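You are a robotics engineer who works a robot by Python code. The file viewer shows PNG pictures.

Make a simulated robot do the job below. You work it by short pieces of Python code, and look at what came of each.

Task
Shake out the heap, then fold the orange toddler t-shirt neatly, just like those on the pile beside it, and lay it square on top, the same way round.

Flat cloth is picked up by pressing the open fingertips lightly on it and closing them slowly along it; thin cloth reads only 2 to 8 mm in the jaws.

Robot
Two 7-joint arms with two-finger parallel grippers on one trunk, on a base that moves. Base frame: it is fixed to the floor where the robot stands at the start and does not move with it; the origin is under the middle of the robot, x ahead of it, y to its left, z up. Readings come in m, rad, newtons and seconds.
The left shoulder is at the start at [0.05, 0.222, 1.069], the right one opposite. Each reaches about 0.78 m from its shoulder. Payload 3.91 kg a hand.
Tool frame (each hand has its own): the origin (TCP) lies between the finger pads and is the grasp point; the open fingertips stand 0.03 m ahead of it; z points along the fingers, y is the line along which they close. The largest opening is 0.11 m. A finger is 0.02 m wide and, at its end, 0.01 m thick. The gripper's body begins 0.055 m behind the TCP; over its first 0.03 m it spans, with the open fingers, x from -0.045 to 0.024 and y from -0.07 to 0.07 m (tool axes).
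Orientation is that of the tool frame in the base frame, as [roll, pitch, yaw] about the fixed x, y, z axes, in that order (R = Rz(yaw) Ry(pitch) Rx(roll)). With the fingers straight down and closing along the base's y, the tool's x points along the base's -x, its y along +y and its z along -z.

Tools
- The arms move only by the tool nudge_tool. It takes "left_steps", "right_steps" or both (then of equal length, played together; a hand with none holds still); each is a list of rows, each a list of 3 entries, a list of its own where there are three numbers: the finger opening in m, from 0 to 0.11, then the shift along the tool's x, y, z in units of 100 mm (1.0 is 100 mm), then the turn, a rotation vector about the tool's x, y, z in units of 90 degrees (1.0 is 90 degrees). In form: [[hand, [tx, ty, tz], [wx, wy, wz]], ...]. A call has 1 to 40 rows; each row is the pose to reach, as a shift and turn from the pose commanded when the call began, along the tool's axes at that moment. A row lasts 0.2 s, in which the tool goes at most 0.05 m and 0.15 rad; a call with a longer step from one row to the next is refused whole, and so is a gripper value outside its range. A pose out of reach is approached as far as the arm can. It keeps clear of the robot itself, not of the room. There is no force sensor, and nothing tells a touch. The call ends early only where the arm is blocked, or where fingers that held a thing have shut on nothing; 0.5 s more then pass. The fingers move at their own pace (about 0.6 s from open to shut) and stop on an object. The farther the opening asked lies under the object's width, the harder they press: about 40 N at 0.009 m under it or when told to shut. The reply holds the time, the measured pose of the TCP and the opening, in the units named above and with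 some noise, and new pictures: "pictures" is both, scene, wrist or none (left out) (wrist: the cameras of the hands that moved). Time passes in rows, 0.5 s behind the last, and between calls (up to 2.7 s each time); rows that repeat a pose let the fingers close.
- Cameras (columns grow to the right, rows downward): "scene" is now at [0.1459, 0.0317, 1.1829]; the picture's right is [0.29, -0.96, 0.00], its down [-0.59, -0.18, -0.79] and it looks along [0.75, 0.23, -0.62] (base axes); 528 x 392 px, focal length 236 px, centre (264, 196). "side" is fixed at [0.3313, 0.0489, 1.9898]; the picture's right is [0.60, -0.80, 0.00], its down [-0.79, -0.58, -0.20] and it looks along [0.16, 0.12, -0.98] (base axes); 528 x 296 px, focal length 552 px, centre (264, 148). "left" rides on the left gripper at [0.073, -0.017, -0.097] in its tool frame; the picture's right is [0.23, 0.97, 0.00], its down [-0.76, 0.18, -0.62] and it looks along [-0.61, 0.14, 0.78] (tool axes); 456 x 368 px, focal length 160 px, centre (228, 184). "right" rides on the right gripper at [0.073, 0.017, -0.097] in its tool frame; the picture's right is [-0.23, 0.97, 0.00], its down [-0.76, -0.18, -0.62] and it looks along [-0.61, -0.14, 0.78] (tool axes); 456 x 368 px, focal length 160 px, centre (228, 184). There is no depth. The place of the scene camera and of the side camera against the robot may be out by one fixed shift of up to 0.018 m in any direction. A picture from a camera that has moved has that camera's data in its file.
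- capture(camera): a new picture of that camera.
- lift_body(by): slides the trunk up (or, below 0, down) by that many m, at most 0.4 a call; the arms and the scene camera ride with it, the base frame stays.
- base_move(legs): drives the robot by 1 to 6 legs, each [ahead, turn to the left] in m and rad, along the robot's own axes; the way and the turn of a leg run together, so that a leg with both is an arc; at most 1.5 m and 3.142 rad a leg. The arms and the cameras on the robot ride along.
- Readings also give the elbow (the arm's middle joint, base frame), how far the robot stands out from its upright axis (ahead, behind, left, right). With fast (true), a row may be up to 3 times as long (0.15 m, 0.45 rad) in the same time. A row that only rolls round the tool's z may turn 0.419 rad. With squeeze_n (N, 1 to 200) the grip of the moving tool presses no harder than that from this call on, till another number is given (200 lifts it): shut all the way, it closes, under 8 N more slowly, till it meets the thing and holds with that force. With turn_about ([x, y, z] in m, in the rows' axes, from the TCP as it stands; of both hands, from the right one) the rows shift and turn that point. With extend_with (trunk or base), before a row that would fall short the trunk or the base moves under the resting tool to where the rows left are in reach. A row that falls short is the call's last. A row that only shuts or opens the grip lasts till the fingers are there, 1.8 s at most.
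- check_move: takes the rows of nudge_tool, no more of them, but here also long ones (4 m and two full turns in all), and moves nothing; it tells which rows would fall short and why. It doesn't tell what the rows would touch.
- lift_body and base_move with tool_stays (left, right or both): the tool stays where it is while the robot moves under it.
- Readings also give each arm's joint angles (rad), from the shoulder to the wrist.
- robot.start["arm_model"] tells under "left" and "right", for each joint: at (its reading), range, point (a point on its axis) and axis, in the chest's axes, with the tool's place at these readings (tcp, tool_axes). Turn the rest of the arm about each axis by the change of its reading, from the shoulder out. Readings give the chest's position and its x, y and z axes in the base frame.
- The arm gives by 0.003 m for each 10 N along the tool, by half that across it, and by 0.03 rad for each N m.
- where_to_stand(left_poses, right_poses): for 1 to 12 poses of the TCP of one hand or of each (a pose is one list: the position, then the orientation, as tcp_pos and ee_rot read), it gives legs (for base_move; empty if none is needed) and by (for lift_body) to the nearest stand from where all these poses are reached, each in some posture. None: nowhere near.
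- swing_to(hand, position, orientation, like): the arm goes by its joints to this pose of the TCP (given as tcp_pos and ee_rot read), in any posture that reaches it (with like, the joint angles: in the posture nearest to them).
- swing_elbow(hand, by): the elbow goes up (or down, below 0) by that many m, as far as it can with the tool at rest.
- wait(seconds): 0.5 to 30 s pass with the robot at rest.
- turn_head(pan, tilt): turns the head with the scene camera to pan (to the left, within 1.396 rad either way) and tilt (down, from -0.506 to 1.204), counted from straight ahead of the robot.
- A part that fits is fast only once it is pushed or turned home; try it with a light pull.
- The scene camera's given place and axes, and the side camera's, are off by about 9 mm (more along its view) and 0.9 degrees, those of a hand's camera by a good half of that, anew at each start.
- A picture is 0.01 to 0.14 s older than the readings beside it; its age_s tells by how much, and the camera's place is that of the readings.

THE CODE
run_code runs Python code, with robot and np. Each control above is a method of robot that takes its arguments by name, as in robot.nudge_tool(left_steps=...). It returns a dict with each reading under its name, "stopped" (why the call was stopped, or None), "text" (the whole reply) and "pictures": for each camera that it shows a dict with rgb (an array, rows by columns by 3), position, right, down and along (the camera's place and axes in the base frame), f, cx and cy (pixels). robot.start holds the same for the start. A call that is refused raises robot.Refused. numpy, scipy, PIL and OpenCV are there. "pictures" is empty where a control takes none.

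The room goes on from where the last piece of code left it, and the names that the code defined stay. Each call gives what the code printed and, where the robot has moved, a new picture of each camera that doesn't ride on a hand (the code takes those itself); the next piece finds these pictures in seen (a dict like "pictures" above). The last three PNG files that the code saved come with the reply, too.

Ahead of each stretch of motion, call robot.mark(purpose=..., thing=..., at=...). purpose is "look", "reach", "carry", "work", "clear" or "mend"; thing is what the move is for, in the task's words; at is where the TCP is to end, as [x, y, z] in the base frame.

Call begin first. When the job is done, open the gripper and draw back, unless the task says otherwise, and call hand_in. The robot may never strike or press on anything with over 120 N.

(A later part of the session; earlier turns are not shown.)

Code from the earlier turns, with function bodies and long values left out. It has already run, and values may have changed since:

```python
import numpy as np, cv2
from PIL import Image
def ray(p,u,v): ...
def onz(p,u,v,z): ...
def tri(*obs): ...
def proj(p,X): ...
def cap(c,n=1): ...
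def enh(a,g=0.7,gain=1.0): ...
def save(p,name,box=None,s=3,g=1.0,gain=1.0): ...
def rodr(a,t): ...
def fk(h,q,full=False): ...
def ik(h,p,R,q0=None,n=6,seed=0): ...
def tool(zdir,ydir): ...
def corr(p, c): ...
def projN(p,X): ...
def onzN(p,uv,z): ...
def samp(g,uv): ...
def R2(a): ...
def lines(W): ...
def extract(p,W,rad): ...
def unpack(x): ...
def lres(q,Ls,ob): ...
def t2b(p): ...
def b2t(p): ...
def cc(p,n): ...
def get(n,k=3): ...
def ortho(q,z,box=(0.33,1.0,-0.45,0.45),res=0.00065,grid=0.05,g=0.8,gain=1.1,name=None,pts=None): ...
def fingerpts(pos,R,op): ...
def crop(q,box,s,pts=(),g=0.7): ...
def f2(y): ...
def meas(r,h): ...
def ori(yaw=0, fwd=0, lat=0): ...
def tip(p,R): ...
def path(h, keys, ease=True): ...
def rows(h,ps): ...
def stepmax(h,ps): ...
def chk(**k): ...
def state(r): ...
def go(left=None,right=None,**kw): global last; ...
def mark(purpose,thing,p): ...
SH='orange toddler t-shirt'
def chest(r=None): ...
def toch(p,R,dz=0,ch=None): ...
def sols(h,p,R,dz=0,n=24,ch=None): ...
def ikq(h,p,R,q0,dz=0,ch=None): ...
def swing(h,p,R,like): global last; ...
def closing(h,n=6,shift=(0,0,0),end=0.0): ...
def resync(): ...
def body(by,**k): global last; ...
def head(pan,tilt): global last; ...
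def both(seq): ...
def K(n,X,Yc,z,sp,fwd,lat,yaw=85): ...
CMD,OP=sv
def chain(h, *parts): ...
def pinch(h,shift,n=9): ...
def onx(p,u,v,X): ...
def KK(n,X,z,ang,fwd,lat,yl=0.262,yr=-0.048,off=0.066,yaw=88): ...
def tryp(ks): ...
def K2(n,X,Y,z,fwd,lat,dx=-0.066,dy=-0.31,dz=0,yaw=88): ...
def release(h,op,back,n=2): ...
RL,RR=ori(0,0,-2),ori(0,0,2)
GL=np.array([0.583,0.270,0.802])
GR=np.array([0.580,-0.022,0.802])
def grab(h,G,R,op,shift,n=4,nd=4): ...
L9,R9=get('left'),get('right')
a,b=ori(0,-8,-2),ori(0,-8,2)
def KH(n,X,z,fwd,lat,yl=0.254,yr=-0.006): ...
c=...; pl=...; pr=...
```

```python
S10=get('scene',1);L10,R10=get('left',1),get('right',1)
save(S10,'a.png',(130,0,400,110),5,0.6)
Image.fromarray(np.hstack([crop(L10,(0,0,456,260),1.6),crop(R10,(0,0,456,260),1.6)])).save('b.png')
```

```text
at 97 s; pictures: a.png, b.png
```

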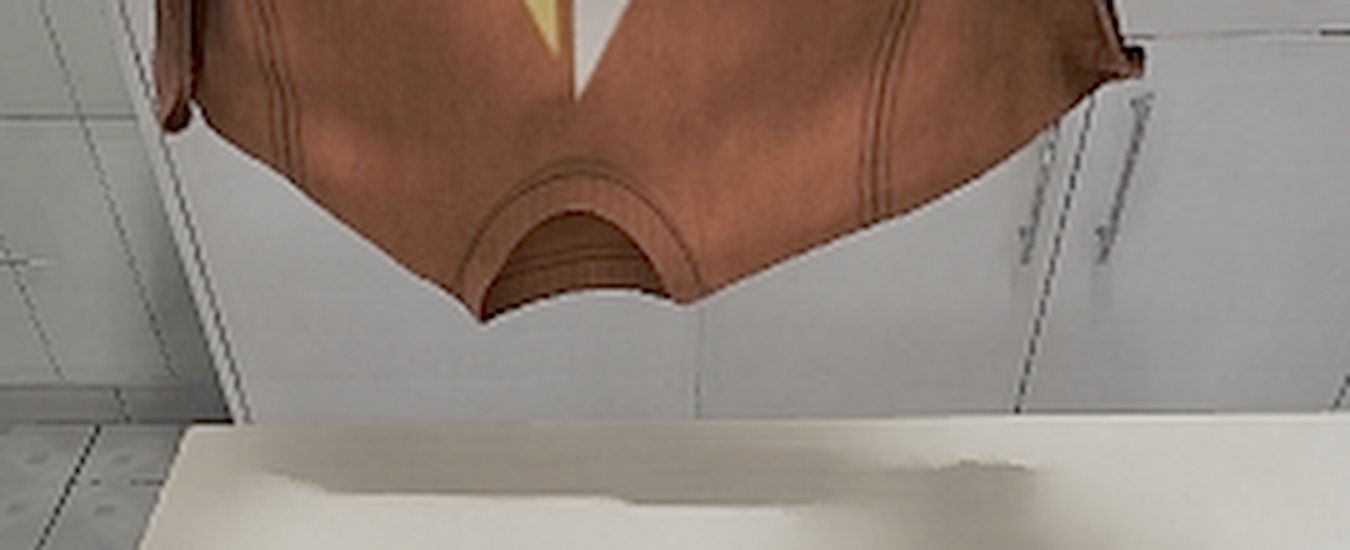

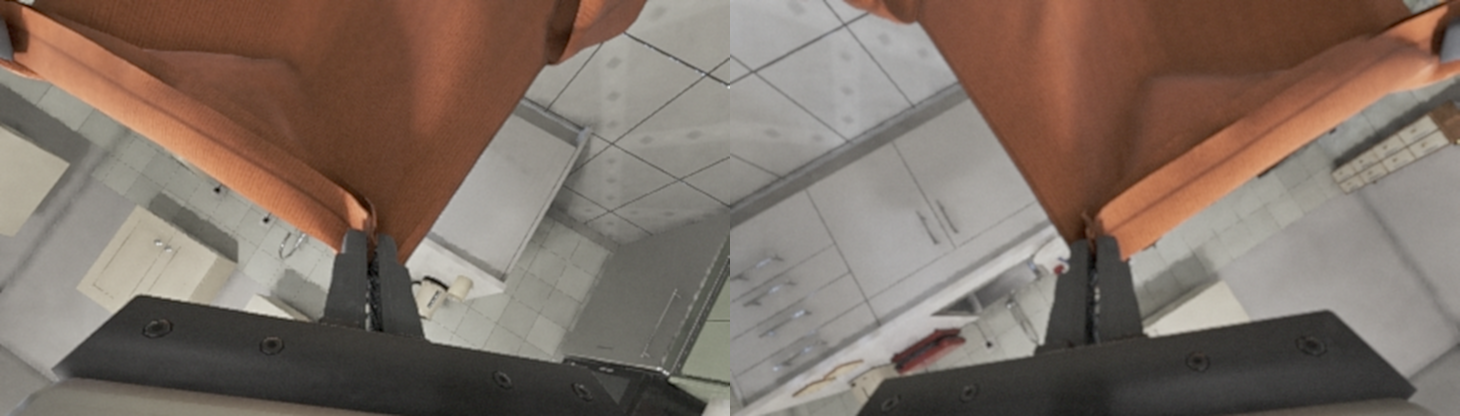

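```python
ks=[KH(4,0.83,1.20,36,22),KH(5,0.70,1.09,14,17),KH(6,0.54,0.93,-8,8),KH(6,0.424,0.812,-10,2)]
pl,pr,c=tryp(ks)
if 'short' not in c['text']:
    mark('carry',SH+' (lay flat, face down)',pl[-1][0])
    r=go(pl,pr)
    S9,T9=get('scene'),get('side')
    ortho(T9,0.806,box=(0.38,0.88,-0.16,0.40),res=0.00045,name='a.png')
    ortho(S9,0.806,box=(0.38,0.88,-0.16,0.40),res=0.00045,name='b.png')
```

```text
left 21 (np.float64(0.038), 0.079)
right 21 (np.float64(0.038), 0.079)
every row is in reach
left tcp [0.4286 0.2546 0.8412] tip [0.4233 0.2535 0.8117] err mm [-0.7 -0.5 -0.3] rot err [-0.001  0.002 -0.001] open 0.0038 q [1.141, 0.862, -1.417, 2.358, 1.429, -1.621, 1.477] elbow [0.41 0.55 1.01]
right tcp [ 0.4292 -0.0066  0.8398] tip [ 0.4241 -0.0054  0.8103] err mm [-0.1  0.4 -1.7] rot err [ 0.005 -0.003  0.001] open 0.0034 q [1.534, 0.733, -1.831, 2.323, 1.529, -1.339, 1.573] elbow [ 0.45 -0.3   1.08]
t 101.7 chest [0.171 0.111 1.098] stopped None
at 102 s; pictures: scene, side, a.png, b.png
```

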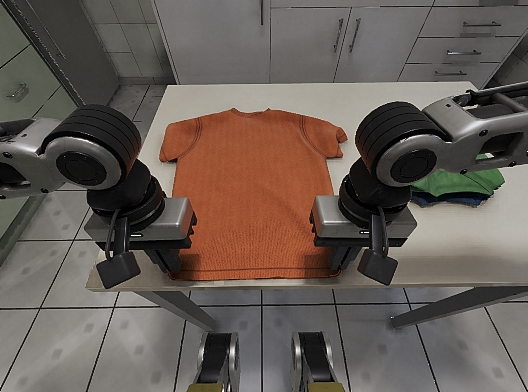

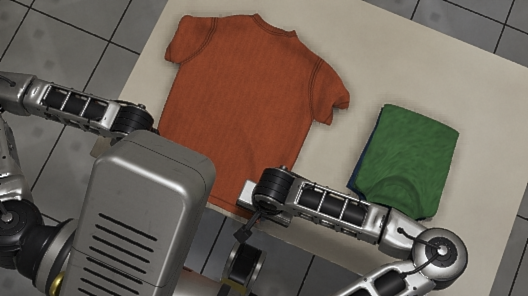

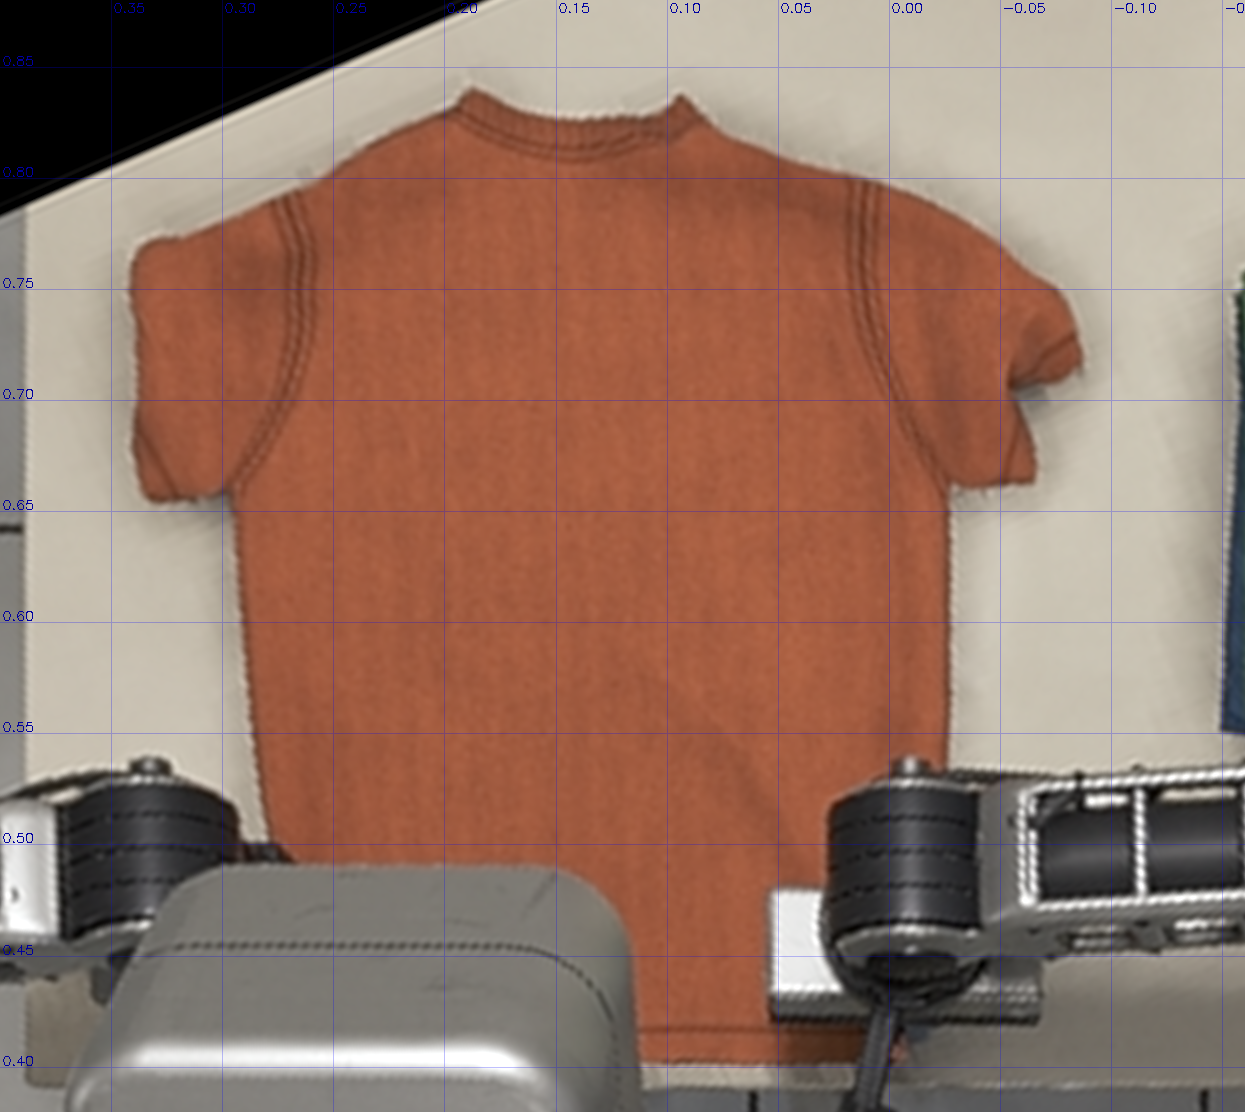

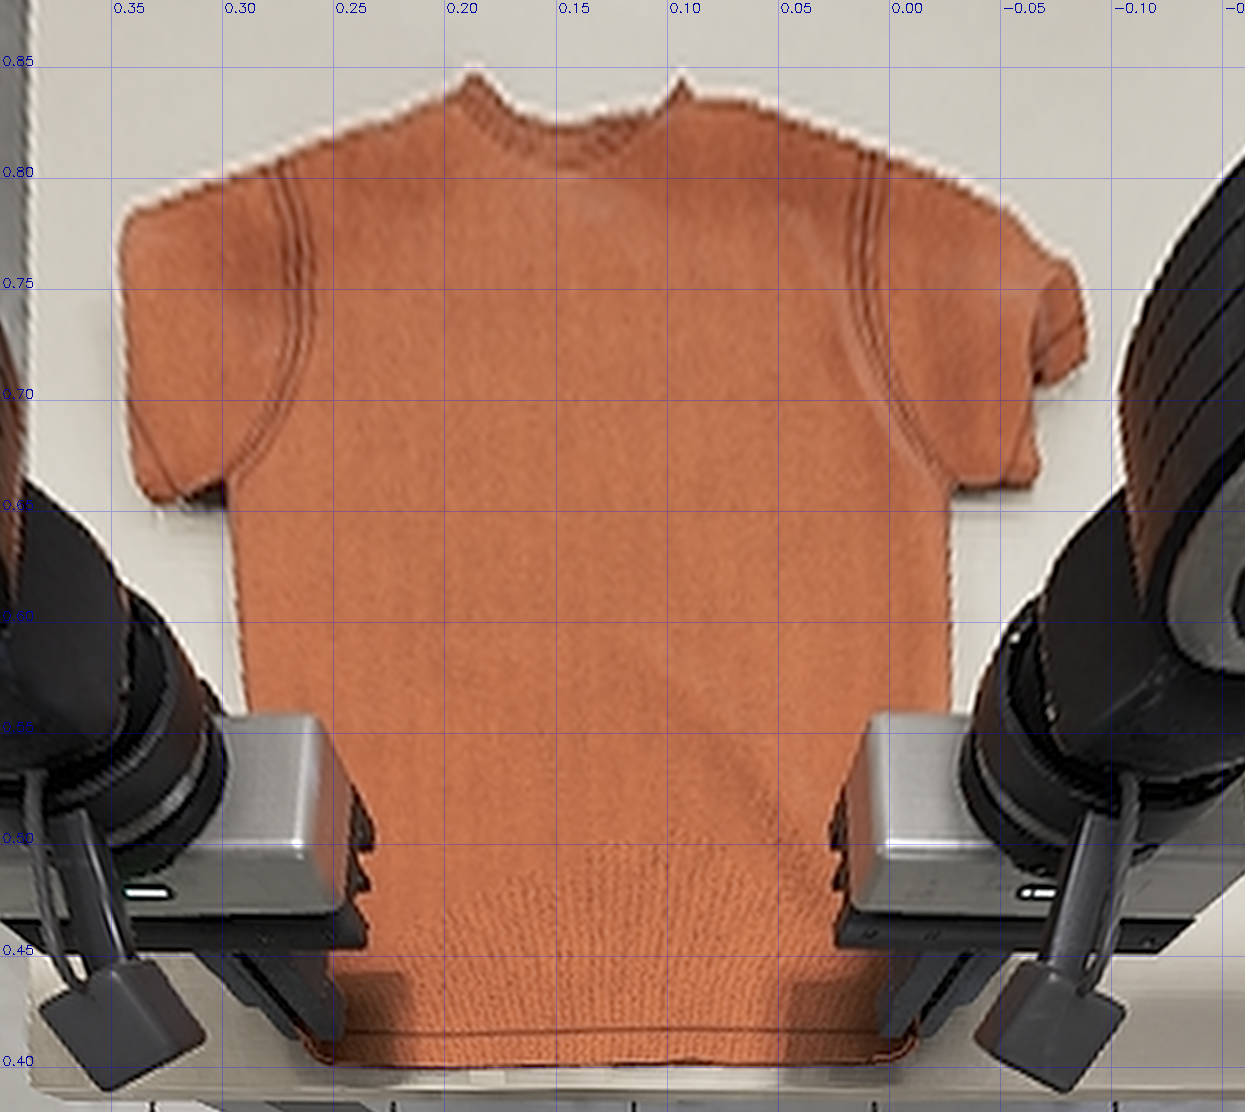

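```python
RLs,RRh=ori(0,25,-2),ori(0,0,-2)
def letgo(h,d,op=0.036):
    p,R=CMD[h];return [(p+np.array(d)*0.6,R,op*0.6),(p+np.array(d)+[0,0,0.004],R,op)]
am,bm=ori(0,-3,-2),ori(0,-8,2)
pl=chain('left',lambda:letgo('left',[0,0.016,-0.002]),lambda:path('left',[(3,tip([0.45,0.283,0.875],am),am,0.038),(6,tip([0.72,0.32,0.875],RLs),RLs,0.038),(3,tip([0.735,0.325,0.86],RLs),RLs,0.038)]))
pr=chain('right',lambda:letgo('right',[0,-0.016,-0.002]),lambda:path('right',[(3,tip([0.43,-0.015,0.87],bm),bm,0.038),(4,tip([0.435,0.11,0.88],RRh),RRh,0.038),(5,tip([0.428,0.27,0.855],RRh),RRh,0.038)]))
c=chk(left=pl,right=pr)
# whole fold, only checked
def dry(left,right):
    return chk(left=left,right=right)
a2,b2=ori(0,20,25),ori(0,0,35)
c2=dry([pl[5],pl[-1],(tip([0.735,0.325,0.802],RLs),RLs,0.03),(tip([0.735,0.225,0.885],ori(0,22,8)),ori(0,22,8),0),(tip([0.735,0.15,0.82],a2),a2,0)],
       [pr[5],pr[-1],(tip([0.425,0.27,0.802],RRh),RRh,0.03),(tip([0.425,0.215,0.85],ori(0,0,15)),ori(0,0,15),0),(tip([0.425,0.175,0.815],b2),b2,0)])
```

```text
left 14 (np.float64(0.058), 0.081)
right 14 (np.float64(0.04), 0.039)
every row is in reach
left 5 (np.float64(0.248), 0.407)
right 5 (np.float64(0.272), 0.349)
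every row is in reach
at 102 s; pictures: scene, side
```

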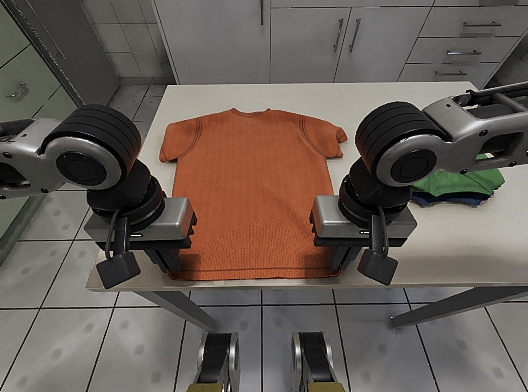

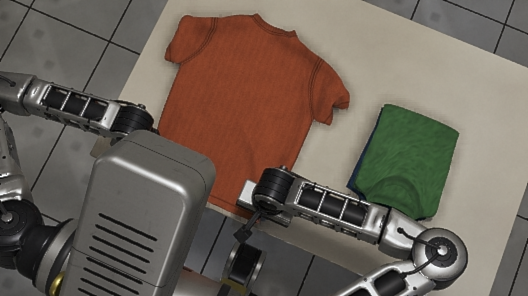

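```python
RLs=ori(0,12,-2)
pl=chain('left',lambda:letgo('left',[0,0.016,-0.002]),lambda:path('left',[(3,tip([0.45,0.283,0.875],am),am,0.038),(7,tip([0.70,0.32,0.88],RLs),RLs,0.038),(3,tip([0.733,0.325,0.865],RLs),RLs,0.038)]))
pr=chain('right',lambda:letgo('right',[0,-0.016,-0.002]),lambda:path('right',[(3,tip([0.43,-0.015,0.87],bm),bm,0.038),(4,tip([0.435,0.10,0.88],RRh),RRh,0.038),(6,tip([0.428,0.268,0.855],RRh),RRh,0.038)]))
c=chk(left=pl,right=pr)
if 'short' not in c['text']:
    mark('reach',SH+' (left sleeve and left hem corner)',pl[-1][0])
    r=go(pl,pr)
    L9,R9=get('left'),get('right');T9=get('side');S9=get('scene')
    Image.fromarray(np.hstack([ortho(L9,0.812,box=(0.63,0.81,0.24,0.39),res=0.00022,grid=0.02),ortho(R9,0.804,box=(0.37,0.55,0.19,0.34),res=0.00022,grid=0.02)])).save('c.png')
    ortho(S9,0.804,box=(0.38,0.88,-0.16,0.40),res=0.00045,name='b.png')
```

```text
left 15 (np.float64(0.045), 0.052)
right 15 (np.float64(0.037), 0.039)
every row is in reach
left tcp [0.727  0.3256 0.8929] tip [0.7332 0.3246 0.8636] err mm [ 0.2 -0.4 -1.4] rot err [ 0.001  0.001 -0.002] open 0.0391 q [1.363, 0.691, -1.314, 1.438, 1.285, -1.491, 0.719] elbow [0.46 0.51 1.05]
right tcp [0.4281 0.2695 0.8827] tip [0.4282 0.2684 0.8527] err mm [ 0.1  0.5 -2.3] rot err [-0.004 -0.005 -0.   ] open 0.0386 q [1.642, -0.319, -1.703, 1.578, 1.646, -1.456, 1.885] elbow [ 0.5  -0.    1.12]
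t 105.2 chest [0.171 0.111 1.099] stopped None
at 105 s; pictures: scene, side, c.png, b.png
```

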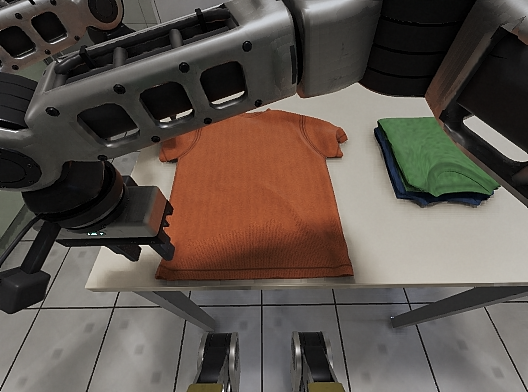

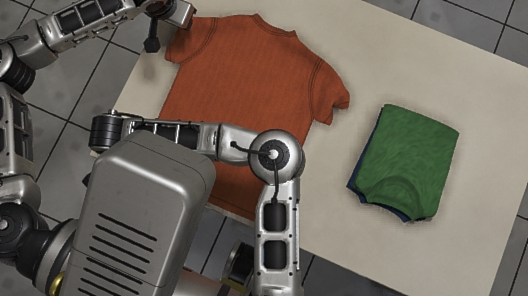

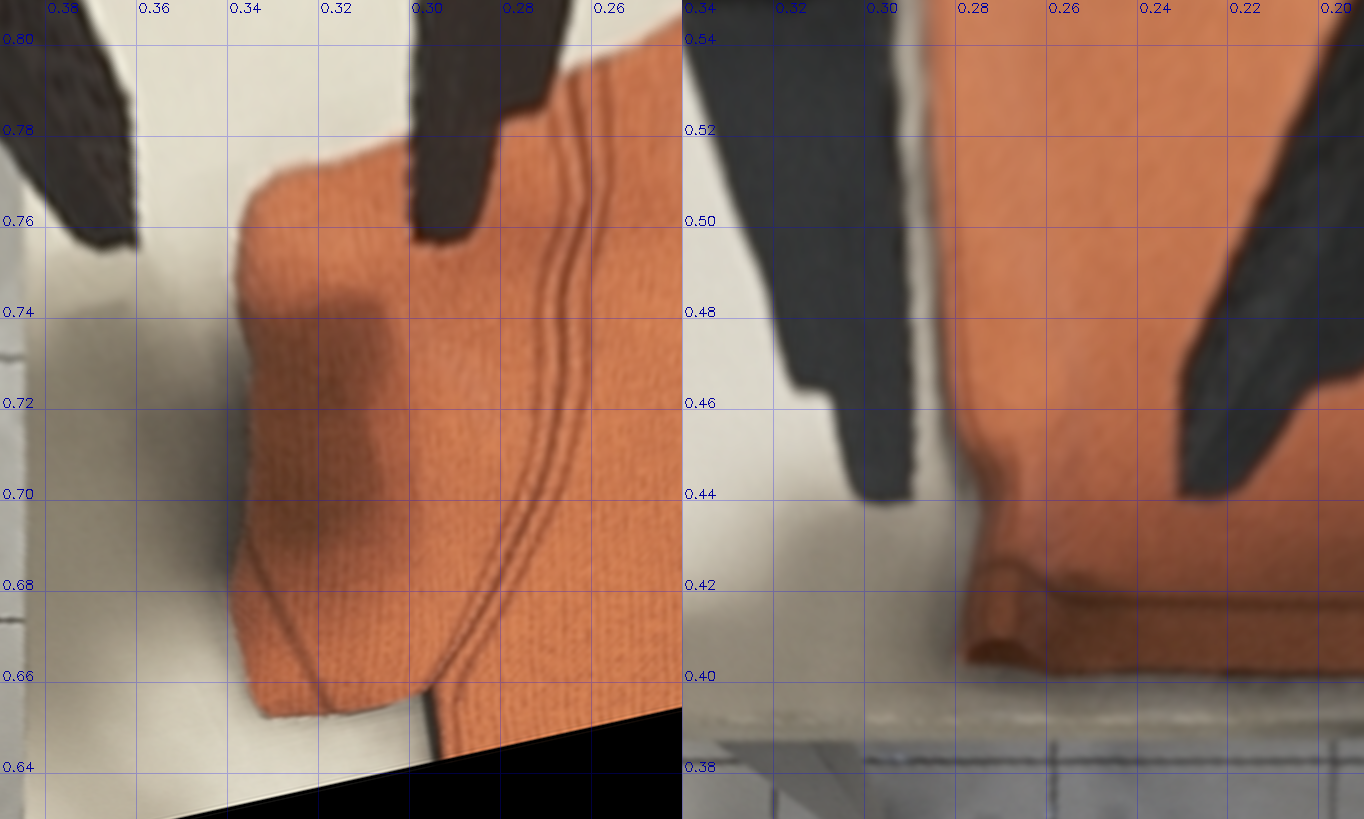

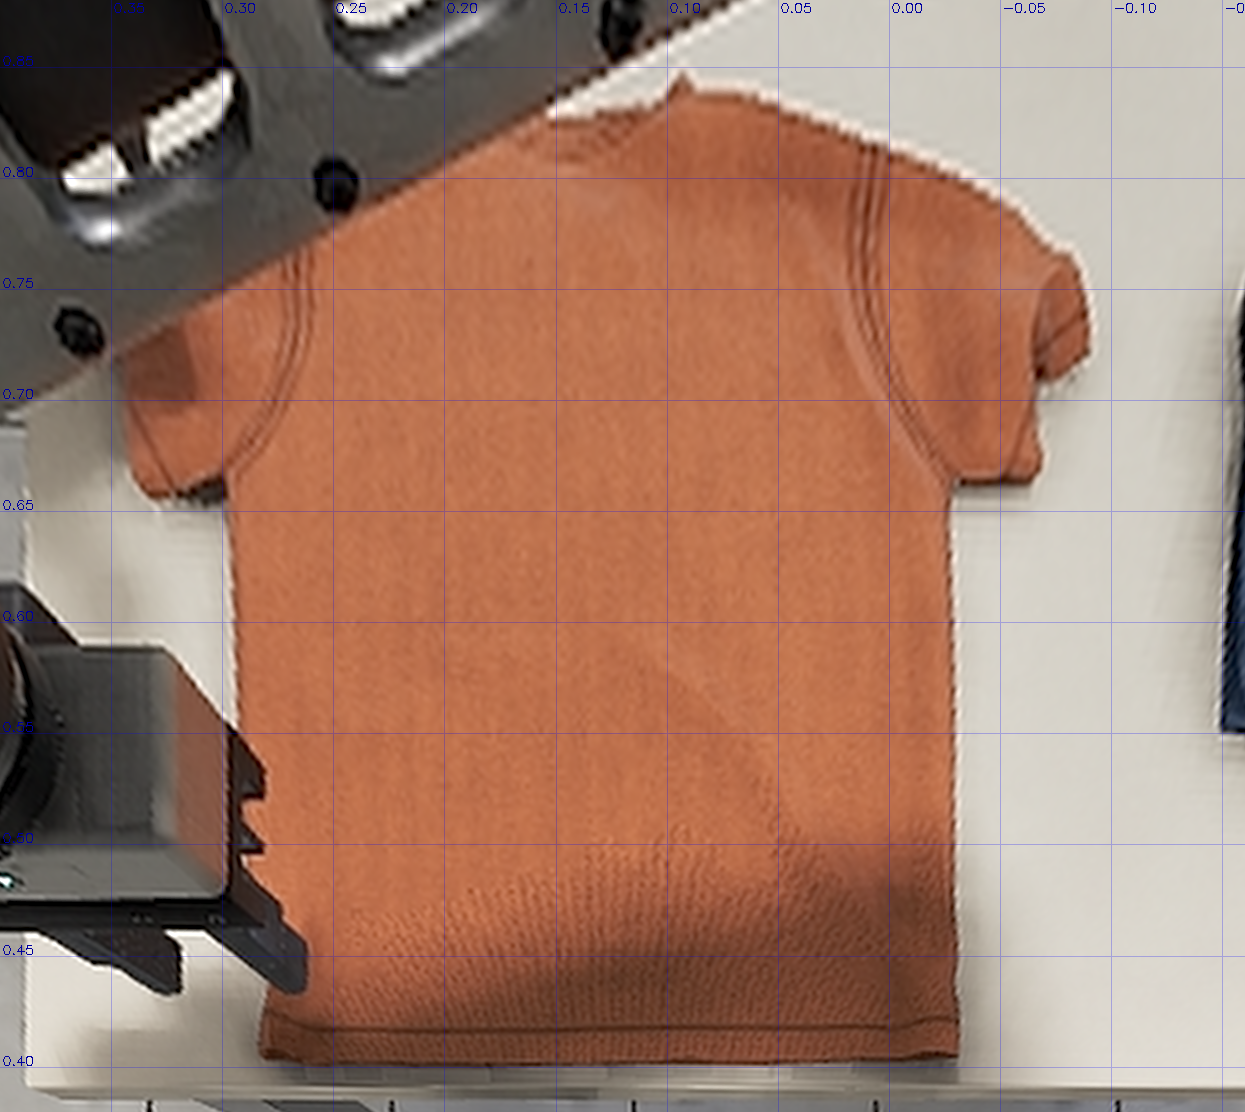

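```python
GL=np.array([0.740,0.325,0.8048]);GR=np.array([0.426,0.268,0.8028])
pl=grab('left',GL,RLs,0.038,[0,-0.016,0]);pr=grab('right',GR,RRh,0.038,[0,-0.016,0])
c=chk(left=pl,right=pr)
if 'short' not in c['text']:
    mark('reach',SH+' (pinch left sleeve and hem corner)',pl[-1][0])
    r=go(pl,pr)
    L9,R9=get('left'),get('right')
    Image.fromarray(np.hstack([crop(L9,(150,40,300,220),4.6),crop(R9,(150,40,300,220),4.6)])).save('c.png')
```

```text
left 9 (np.float64(0.02), 0.0)
right 9 (np.float64(0.017), 0.0)
every row is in reach
left tcp [0.7343 0.3098 0.8347] tip [0.7405 0.3087 0.8054] err mm [ 0.5 -0.2  0.9] rot err [-0.003  0.001 -0.002] open 0.0038 q [1.264, 0.623, -1.339, 1.358, 1.21, -1.382, 0.719] elbow [0.46 0.49 1.03]
right tcp [0.4254 0.2532 0.8317] tip [0.4255 0.2522 0.8017] err mm [-0.6  0.2 -0.8] rot err [ 0.    -0.005  0.002] open 0.0032 q [1.566, -0.286, -1.822, 1.628, 1.557, -1.356, 1.915] elbow [ 0.5  -0.01  1.09]
t 107.7 chest [0.17  0.111 1.099] stopped None
at 108 s; pictures: scene, side, c.png
```

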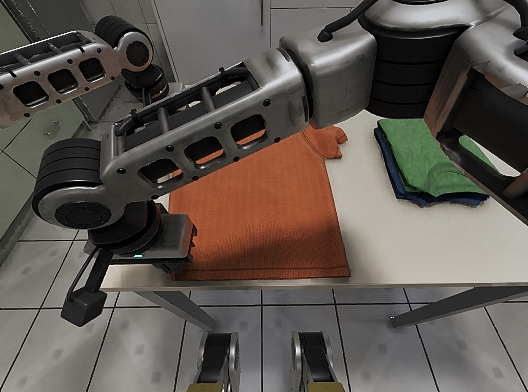

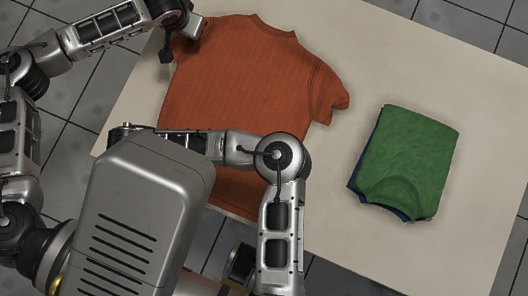

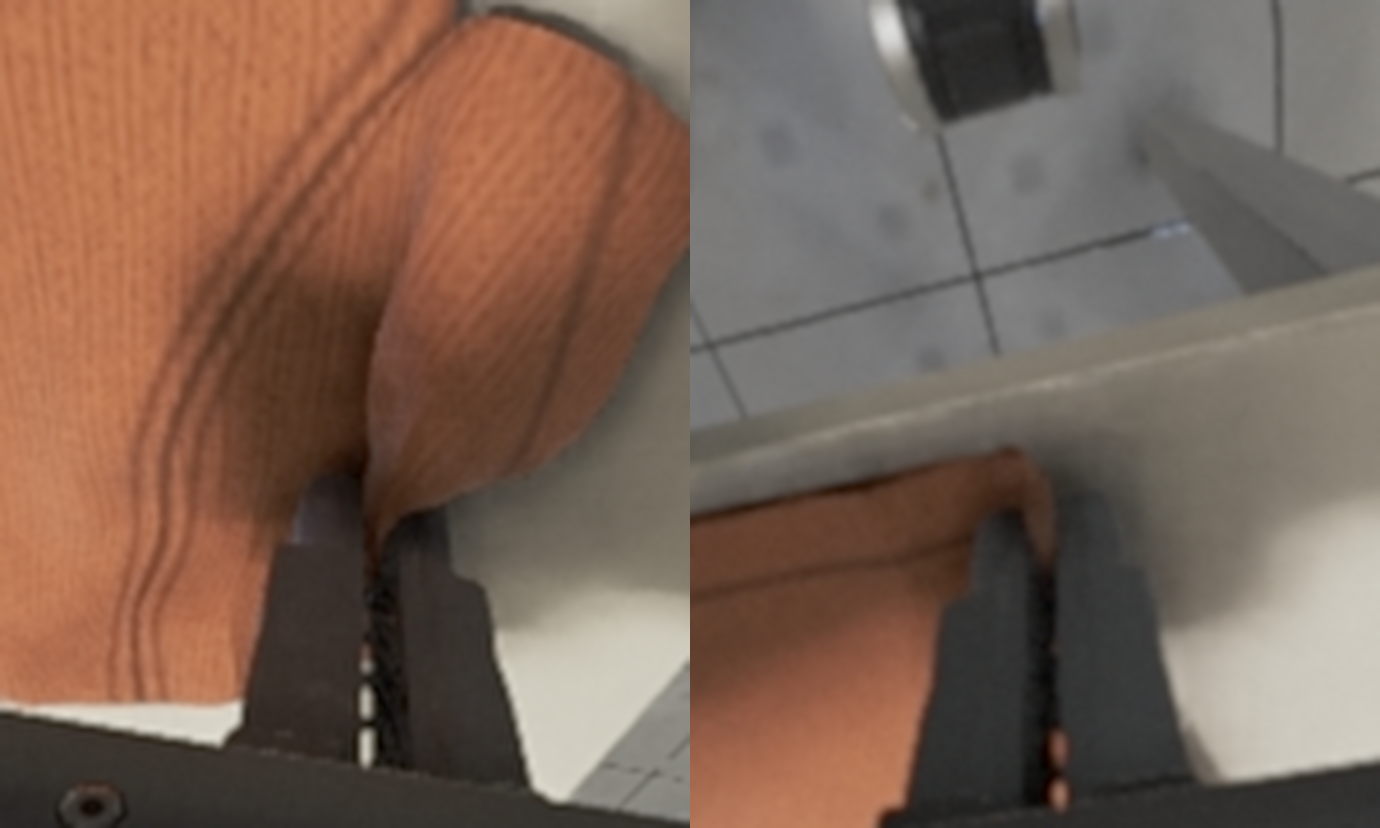

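```python
S9,T9=get('scene'),get('side')
def edges(q,Xs,z=0.804,Yr=(-0.13,0.39)):
    ys=np.arange(Yr[0],Yr[1],0.0005)
    for X in Xs:
        uv,_=projN(q,np.c_[np.full_like(ys,X),ys,np.full_like(ys,z)]);im=np.asarray(q['rgb'],float)
        r_,b_=samp(im[...,0],uv),samp(im[...,2],uv);m=(r_-b_)/(r_+b_+1)>0.22
        d=np.flatnonzero(np.diff(m.astype(int)));print(q['name'],X,ys[d].round(4))
edges(S9,[0.41,0.45,0.5,0.55,0.6]);edges(T9,[0.41,0.55,0.6,0.64,0.7,0.75,0.8])
def F(n,X,Y,z,fwd,lat): R=ori(0,fwd,lat);return (n,tip([X,Y,z],R),R,0.0)
pl=path('left',[F(3,0.740,0.288,0.853,13,4),F(3,0.741,0.232,0.878,16,14),F(3,0.742,0.18,0.856,19,24),F(4,0.743,0.153,0.822,21,30)])
pr=path('right',[F(3,0.426,0.243,0.826,0,6),F(3,0.426,0.219,0.836,0,17),F(3,0.427,0.198,0.828,0,28),F(4,0.427,0.187,0.816,0,35)])
c=chk(left=pl,right=pr)
```

```text
scene 0.41 [-0.0275  0.261   0.365   0.367 ]
scene 0.45 [-0.027  0.247]
scene 0.5 [-0.0265  0.252   0.2975  0.2995  0.3205  0.325 ]
scene 0.55 [-0.027   0.293   0.3225  0.3245  0.331   0.3325  0.333   0.335 ]
scene 0.6 [-0.026   0.2615  0.33    0.3325]
side 0.41 [-0.0025  0.113 ]
side 0.55 [0.165 0.292]
side 0.6 [0.0365 0.298 ]
side 0.64 [-0.025   0.3015]
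side 0.7 [-0.0565  0.342 ]
side 0.75 [-0.075   0.294   0.337   0.3375  0.3405  0.3625]
side 0.8 [0.0195 0.2615 0.3325 0.334 ]
left 13 (np.float64(0.024), 0.061)
right 13 (np.float64(0.011), 0.064)
every row is in reach
at 108 s; pictures: scene, side
```

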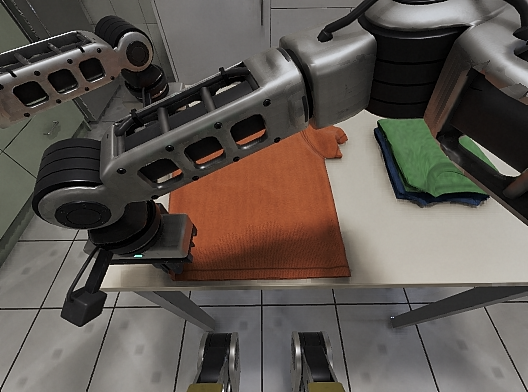

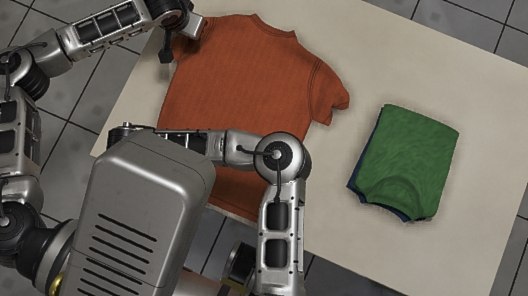

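```python
mark('work','fold the left side of the '+SH,pl[-1][0])
r=go(pl,pr)
S9,T9=get('scene'),get('side');L9,R9=get('left'),get('right')
ortho(T9,0.81,box=(0.38,0.88,-0.12,0.40),res=0.00045,name='a.png')
ortho(S9,0.81,box=(0.38,0.88,-0.12,0.40),res=0.00045,name='b.png')
Image.fromarray(np.vstack([crop(L9,(0,0,456,230),3),crop(R9,(0,0,456,230),3)])).save('c.png')
```

```text
left tcp [0.7321 0.1375 0.8449] tip [0.7425 0.1521 0.8208] err mm [-0.6 -0.8 -1.2] rot err [ 0.001  0.    -0.004] open 0.0038 q [1.393, -0.099, -1.658, 0.941, 0.892, -1.696, 1.065] elbow [0.51 0.28 1.04]
right tcp [0.4271 0.1698 0.8387] tip [0.4272 0.1869 0.8141] err mm [ 0.1 -0.  -1.9] rot err [-0.002 -0.002 -0.004] open 0.0032 q [1.415, 0.412, -1.854, 2.251, 0.99, -0.829, 2.004] elbow [ 0.5  -0.21  1.05]
t 110.8 chest [0.171 0.111 1.099] stopped None
at 111 s; pictures: scene, side, a.png, b.png, c.png
```

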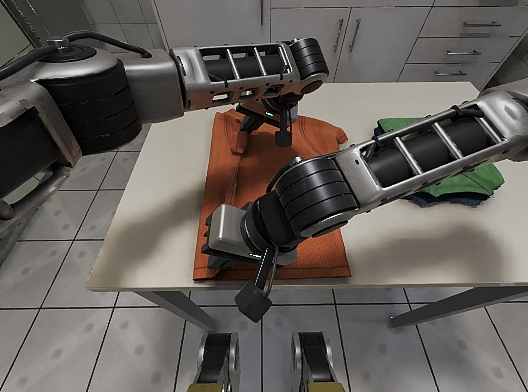

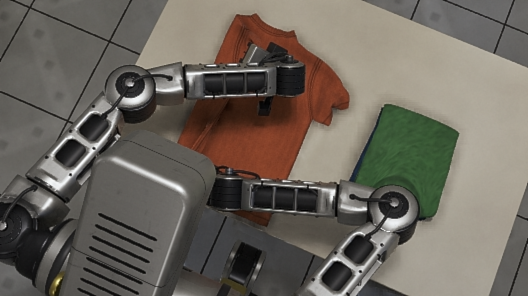

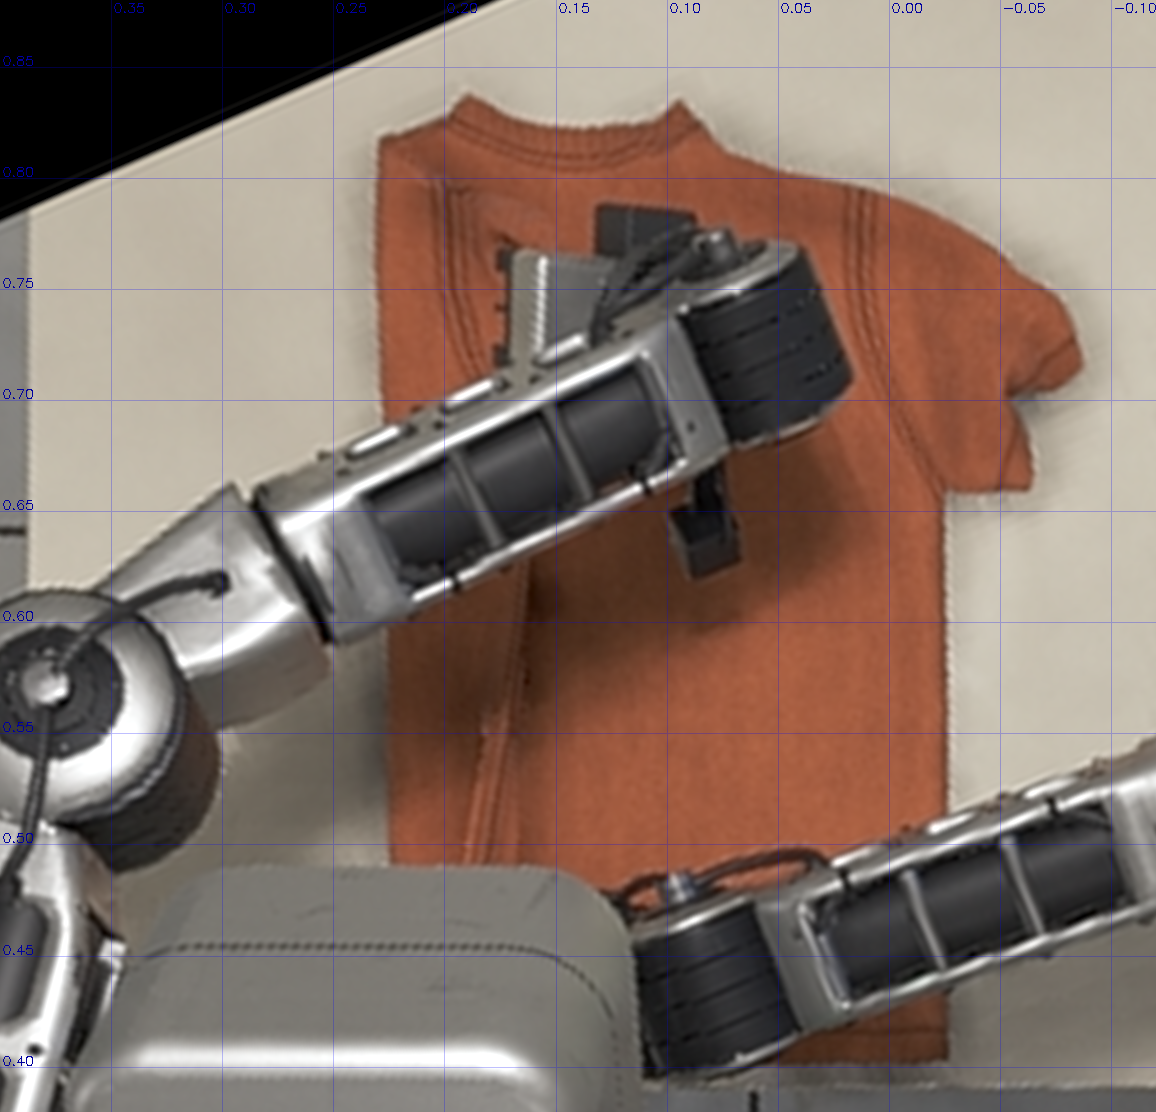

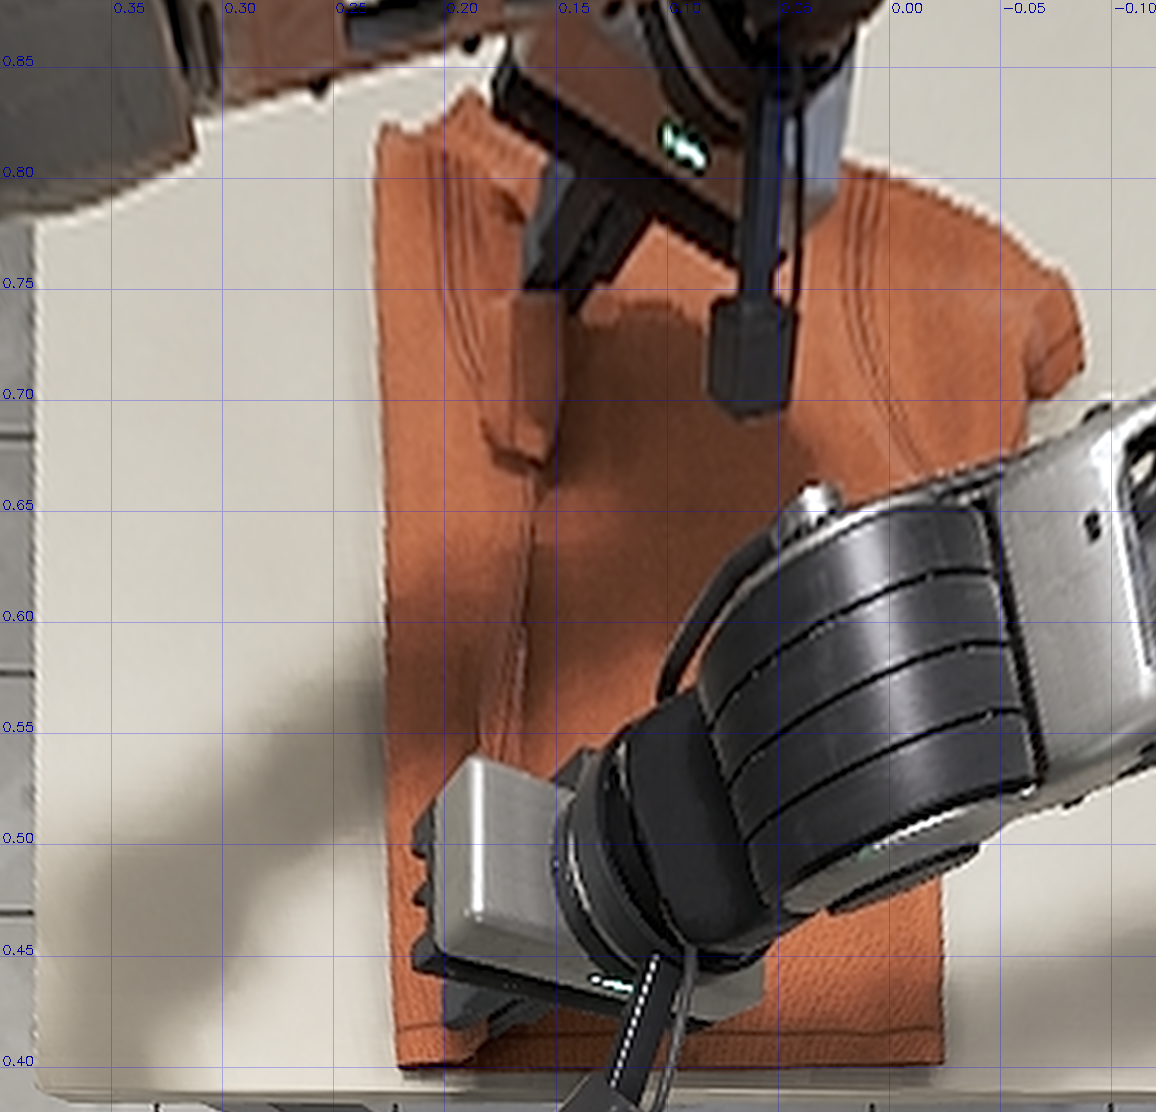

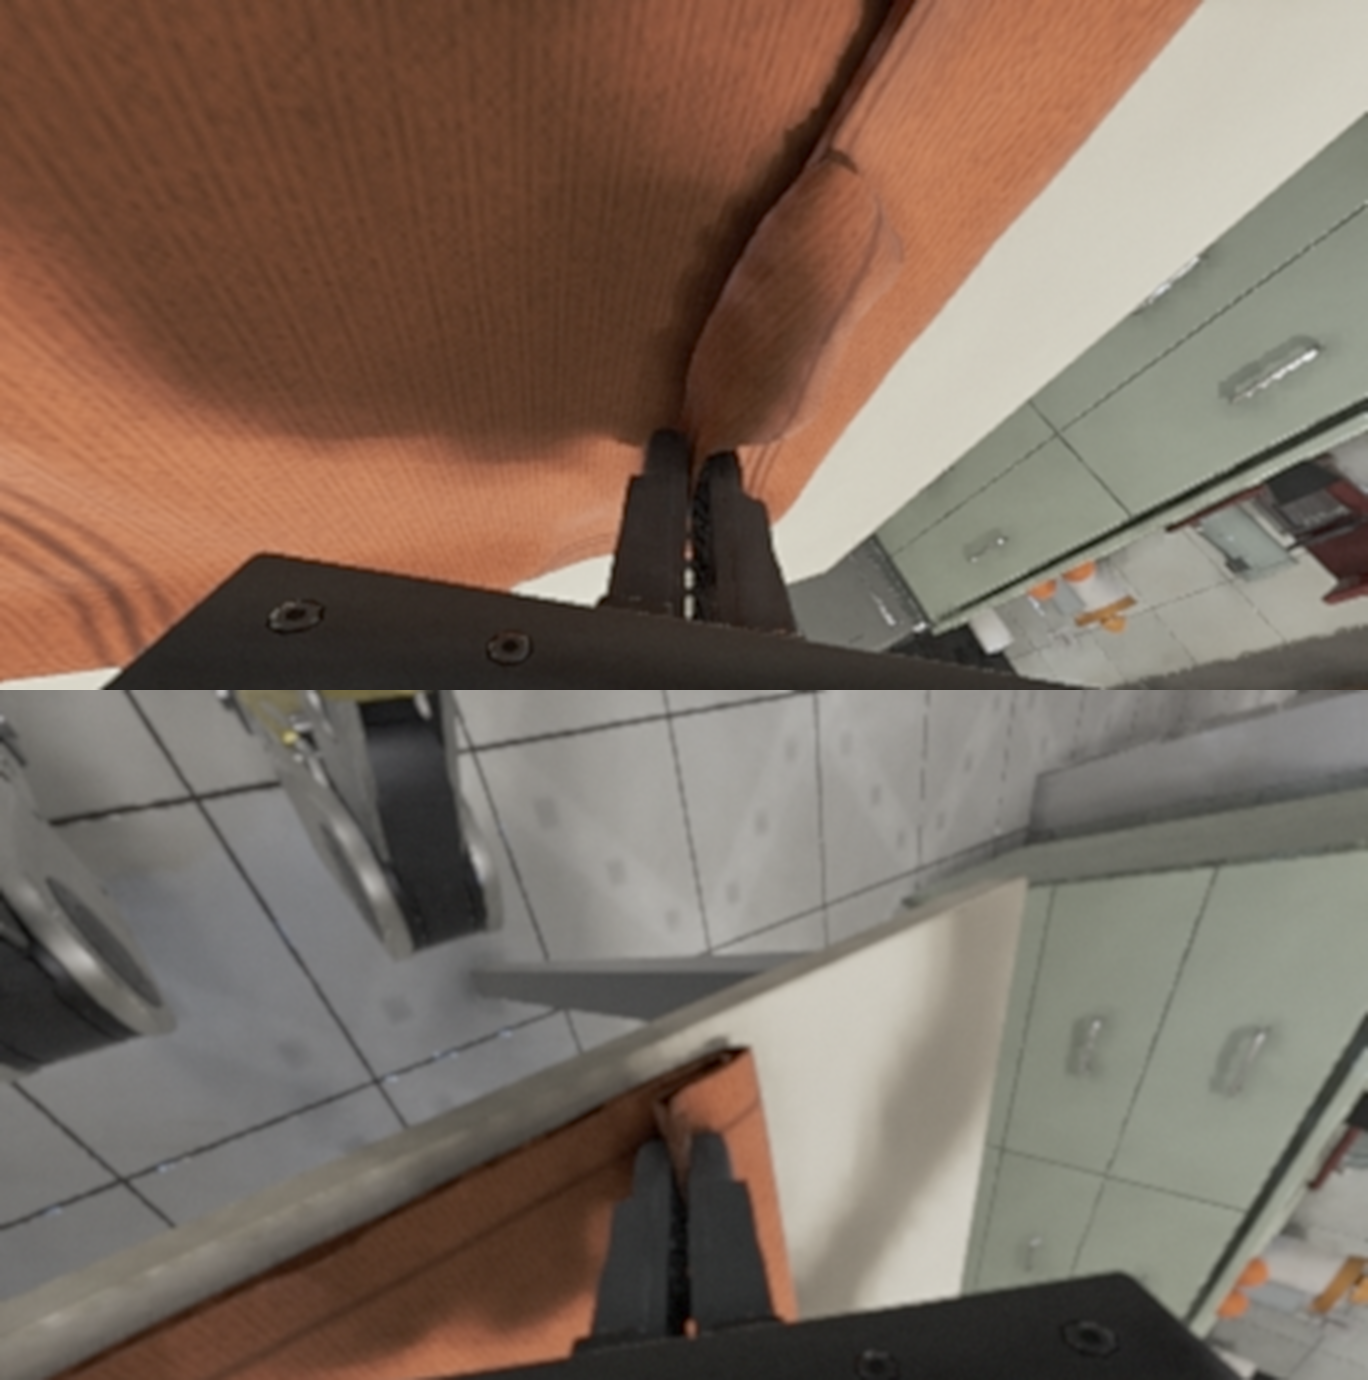

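```python
def FO_(n,X,Y,z,fwd,lat,op): R=ori(0,fwd,lat);return (n,tip([X,Y,z],R),R,op)
def one(k): return [(k[1],k[2],k[3])]
RLh,RRs=ori(0,0,2),ori(0,10,2)
pl=chain('left',lambda:one(FO_(1,0.743,0.147,0.822,21,30,0))+one(FO_(1,0.743,0.144,0.825,21,29,0.024))+one(FO_(1,0.743,0.141,0.825,20,28,0.024)),
  lambda:path('left',[FO_(4,0.742,0.095,0.826,18,14,0.024),FO_(4,0.69,0.125,0.895,10,4,0.038),FO_(4,0.55,0.14,0.895,2,2,0.038),FO_(7,0.428,-0.010,0.856,0,2,0.038)]))
pr=chain('right',lambda:one(FO_(1,0.427,0.181,0.817,0,35,0))+one(FO_(1,0.427,0.178,0.821,0,33,0.024))+one(FO_(1,0.427,0.175,0.821,0,31,0.024)),
  lambda:path('right',[FO_(4,0.43,0.135,0.823,0,18,0.024),FO_(4,0.47,0.0,0.89,0,6,0.038),FO_(4,0.60,-0.085,0.895,5,2,0.038),FO_(7,0.733,-0.066,0.868,10,2,0.038)]))
c=chk(left=pl,right=pr)
if 'short' not in c['text']:
    mark('reach',SH+' (right sleeve and right hem corner)',pl[-1][0])
    r=go(pl,pr)
    L9,R9=get('left'),get('right');T9=get('side');S9=get('scene')
    Image.fromarray(np.hstack([ortho(L9,0.804,box=(0.37,0.55,-0.08,0.07),res=0.00022,grid=0.02),ortho(R9,0.812,box=(0.63,0.81,-0.12,0.03),res=0.00022,grid=0.02)])).save('c.png')
    ortho(T9,0.81,box=(0.38,0.88,-0.12,0.40),res=0.00045,name='a.png')
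    ortho(S9,0.808,box=(0.38,0.88,-0.12,0.40),res=0.00045,name='b.png')
```

```text
left 22 (np.float64(0.04), 0.073)
right 22 (np.float64(0.046), 0.067)
every row is in reach
left tcp [ 0.4274 -0.0109  0.885 ] tip [ 0.4274 -0.0098  0.855 ] err mm [-0.6  0.1 -1. ] rot err [0.002 0.    0.001] open 0.0384 q [1.422, -0.18, -1.55, 1.744, 1.449, -1.676, 1.922] elbow [0.51 0.26 1.06]
right tcp [ 0.7277 -0.0669  0.8965] tip [ 0.7329 -0.0658  0.867 ] err mm [-0.1  0.1 -1. ] rot err [0.001 0.001 0.001] open 0.038 q [1.716, 0.576, -1.857, 1.384, 1.632, -1.244, 0.798] elbow [ 0.48 -0.26  1.13]
t 115.9 chest [0.171 0.111 1.1  ] stopped None
at 116 s; pictures: scene, side, c.png, a.png, b.png
```

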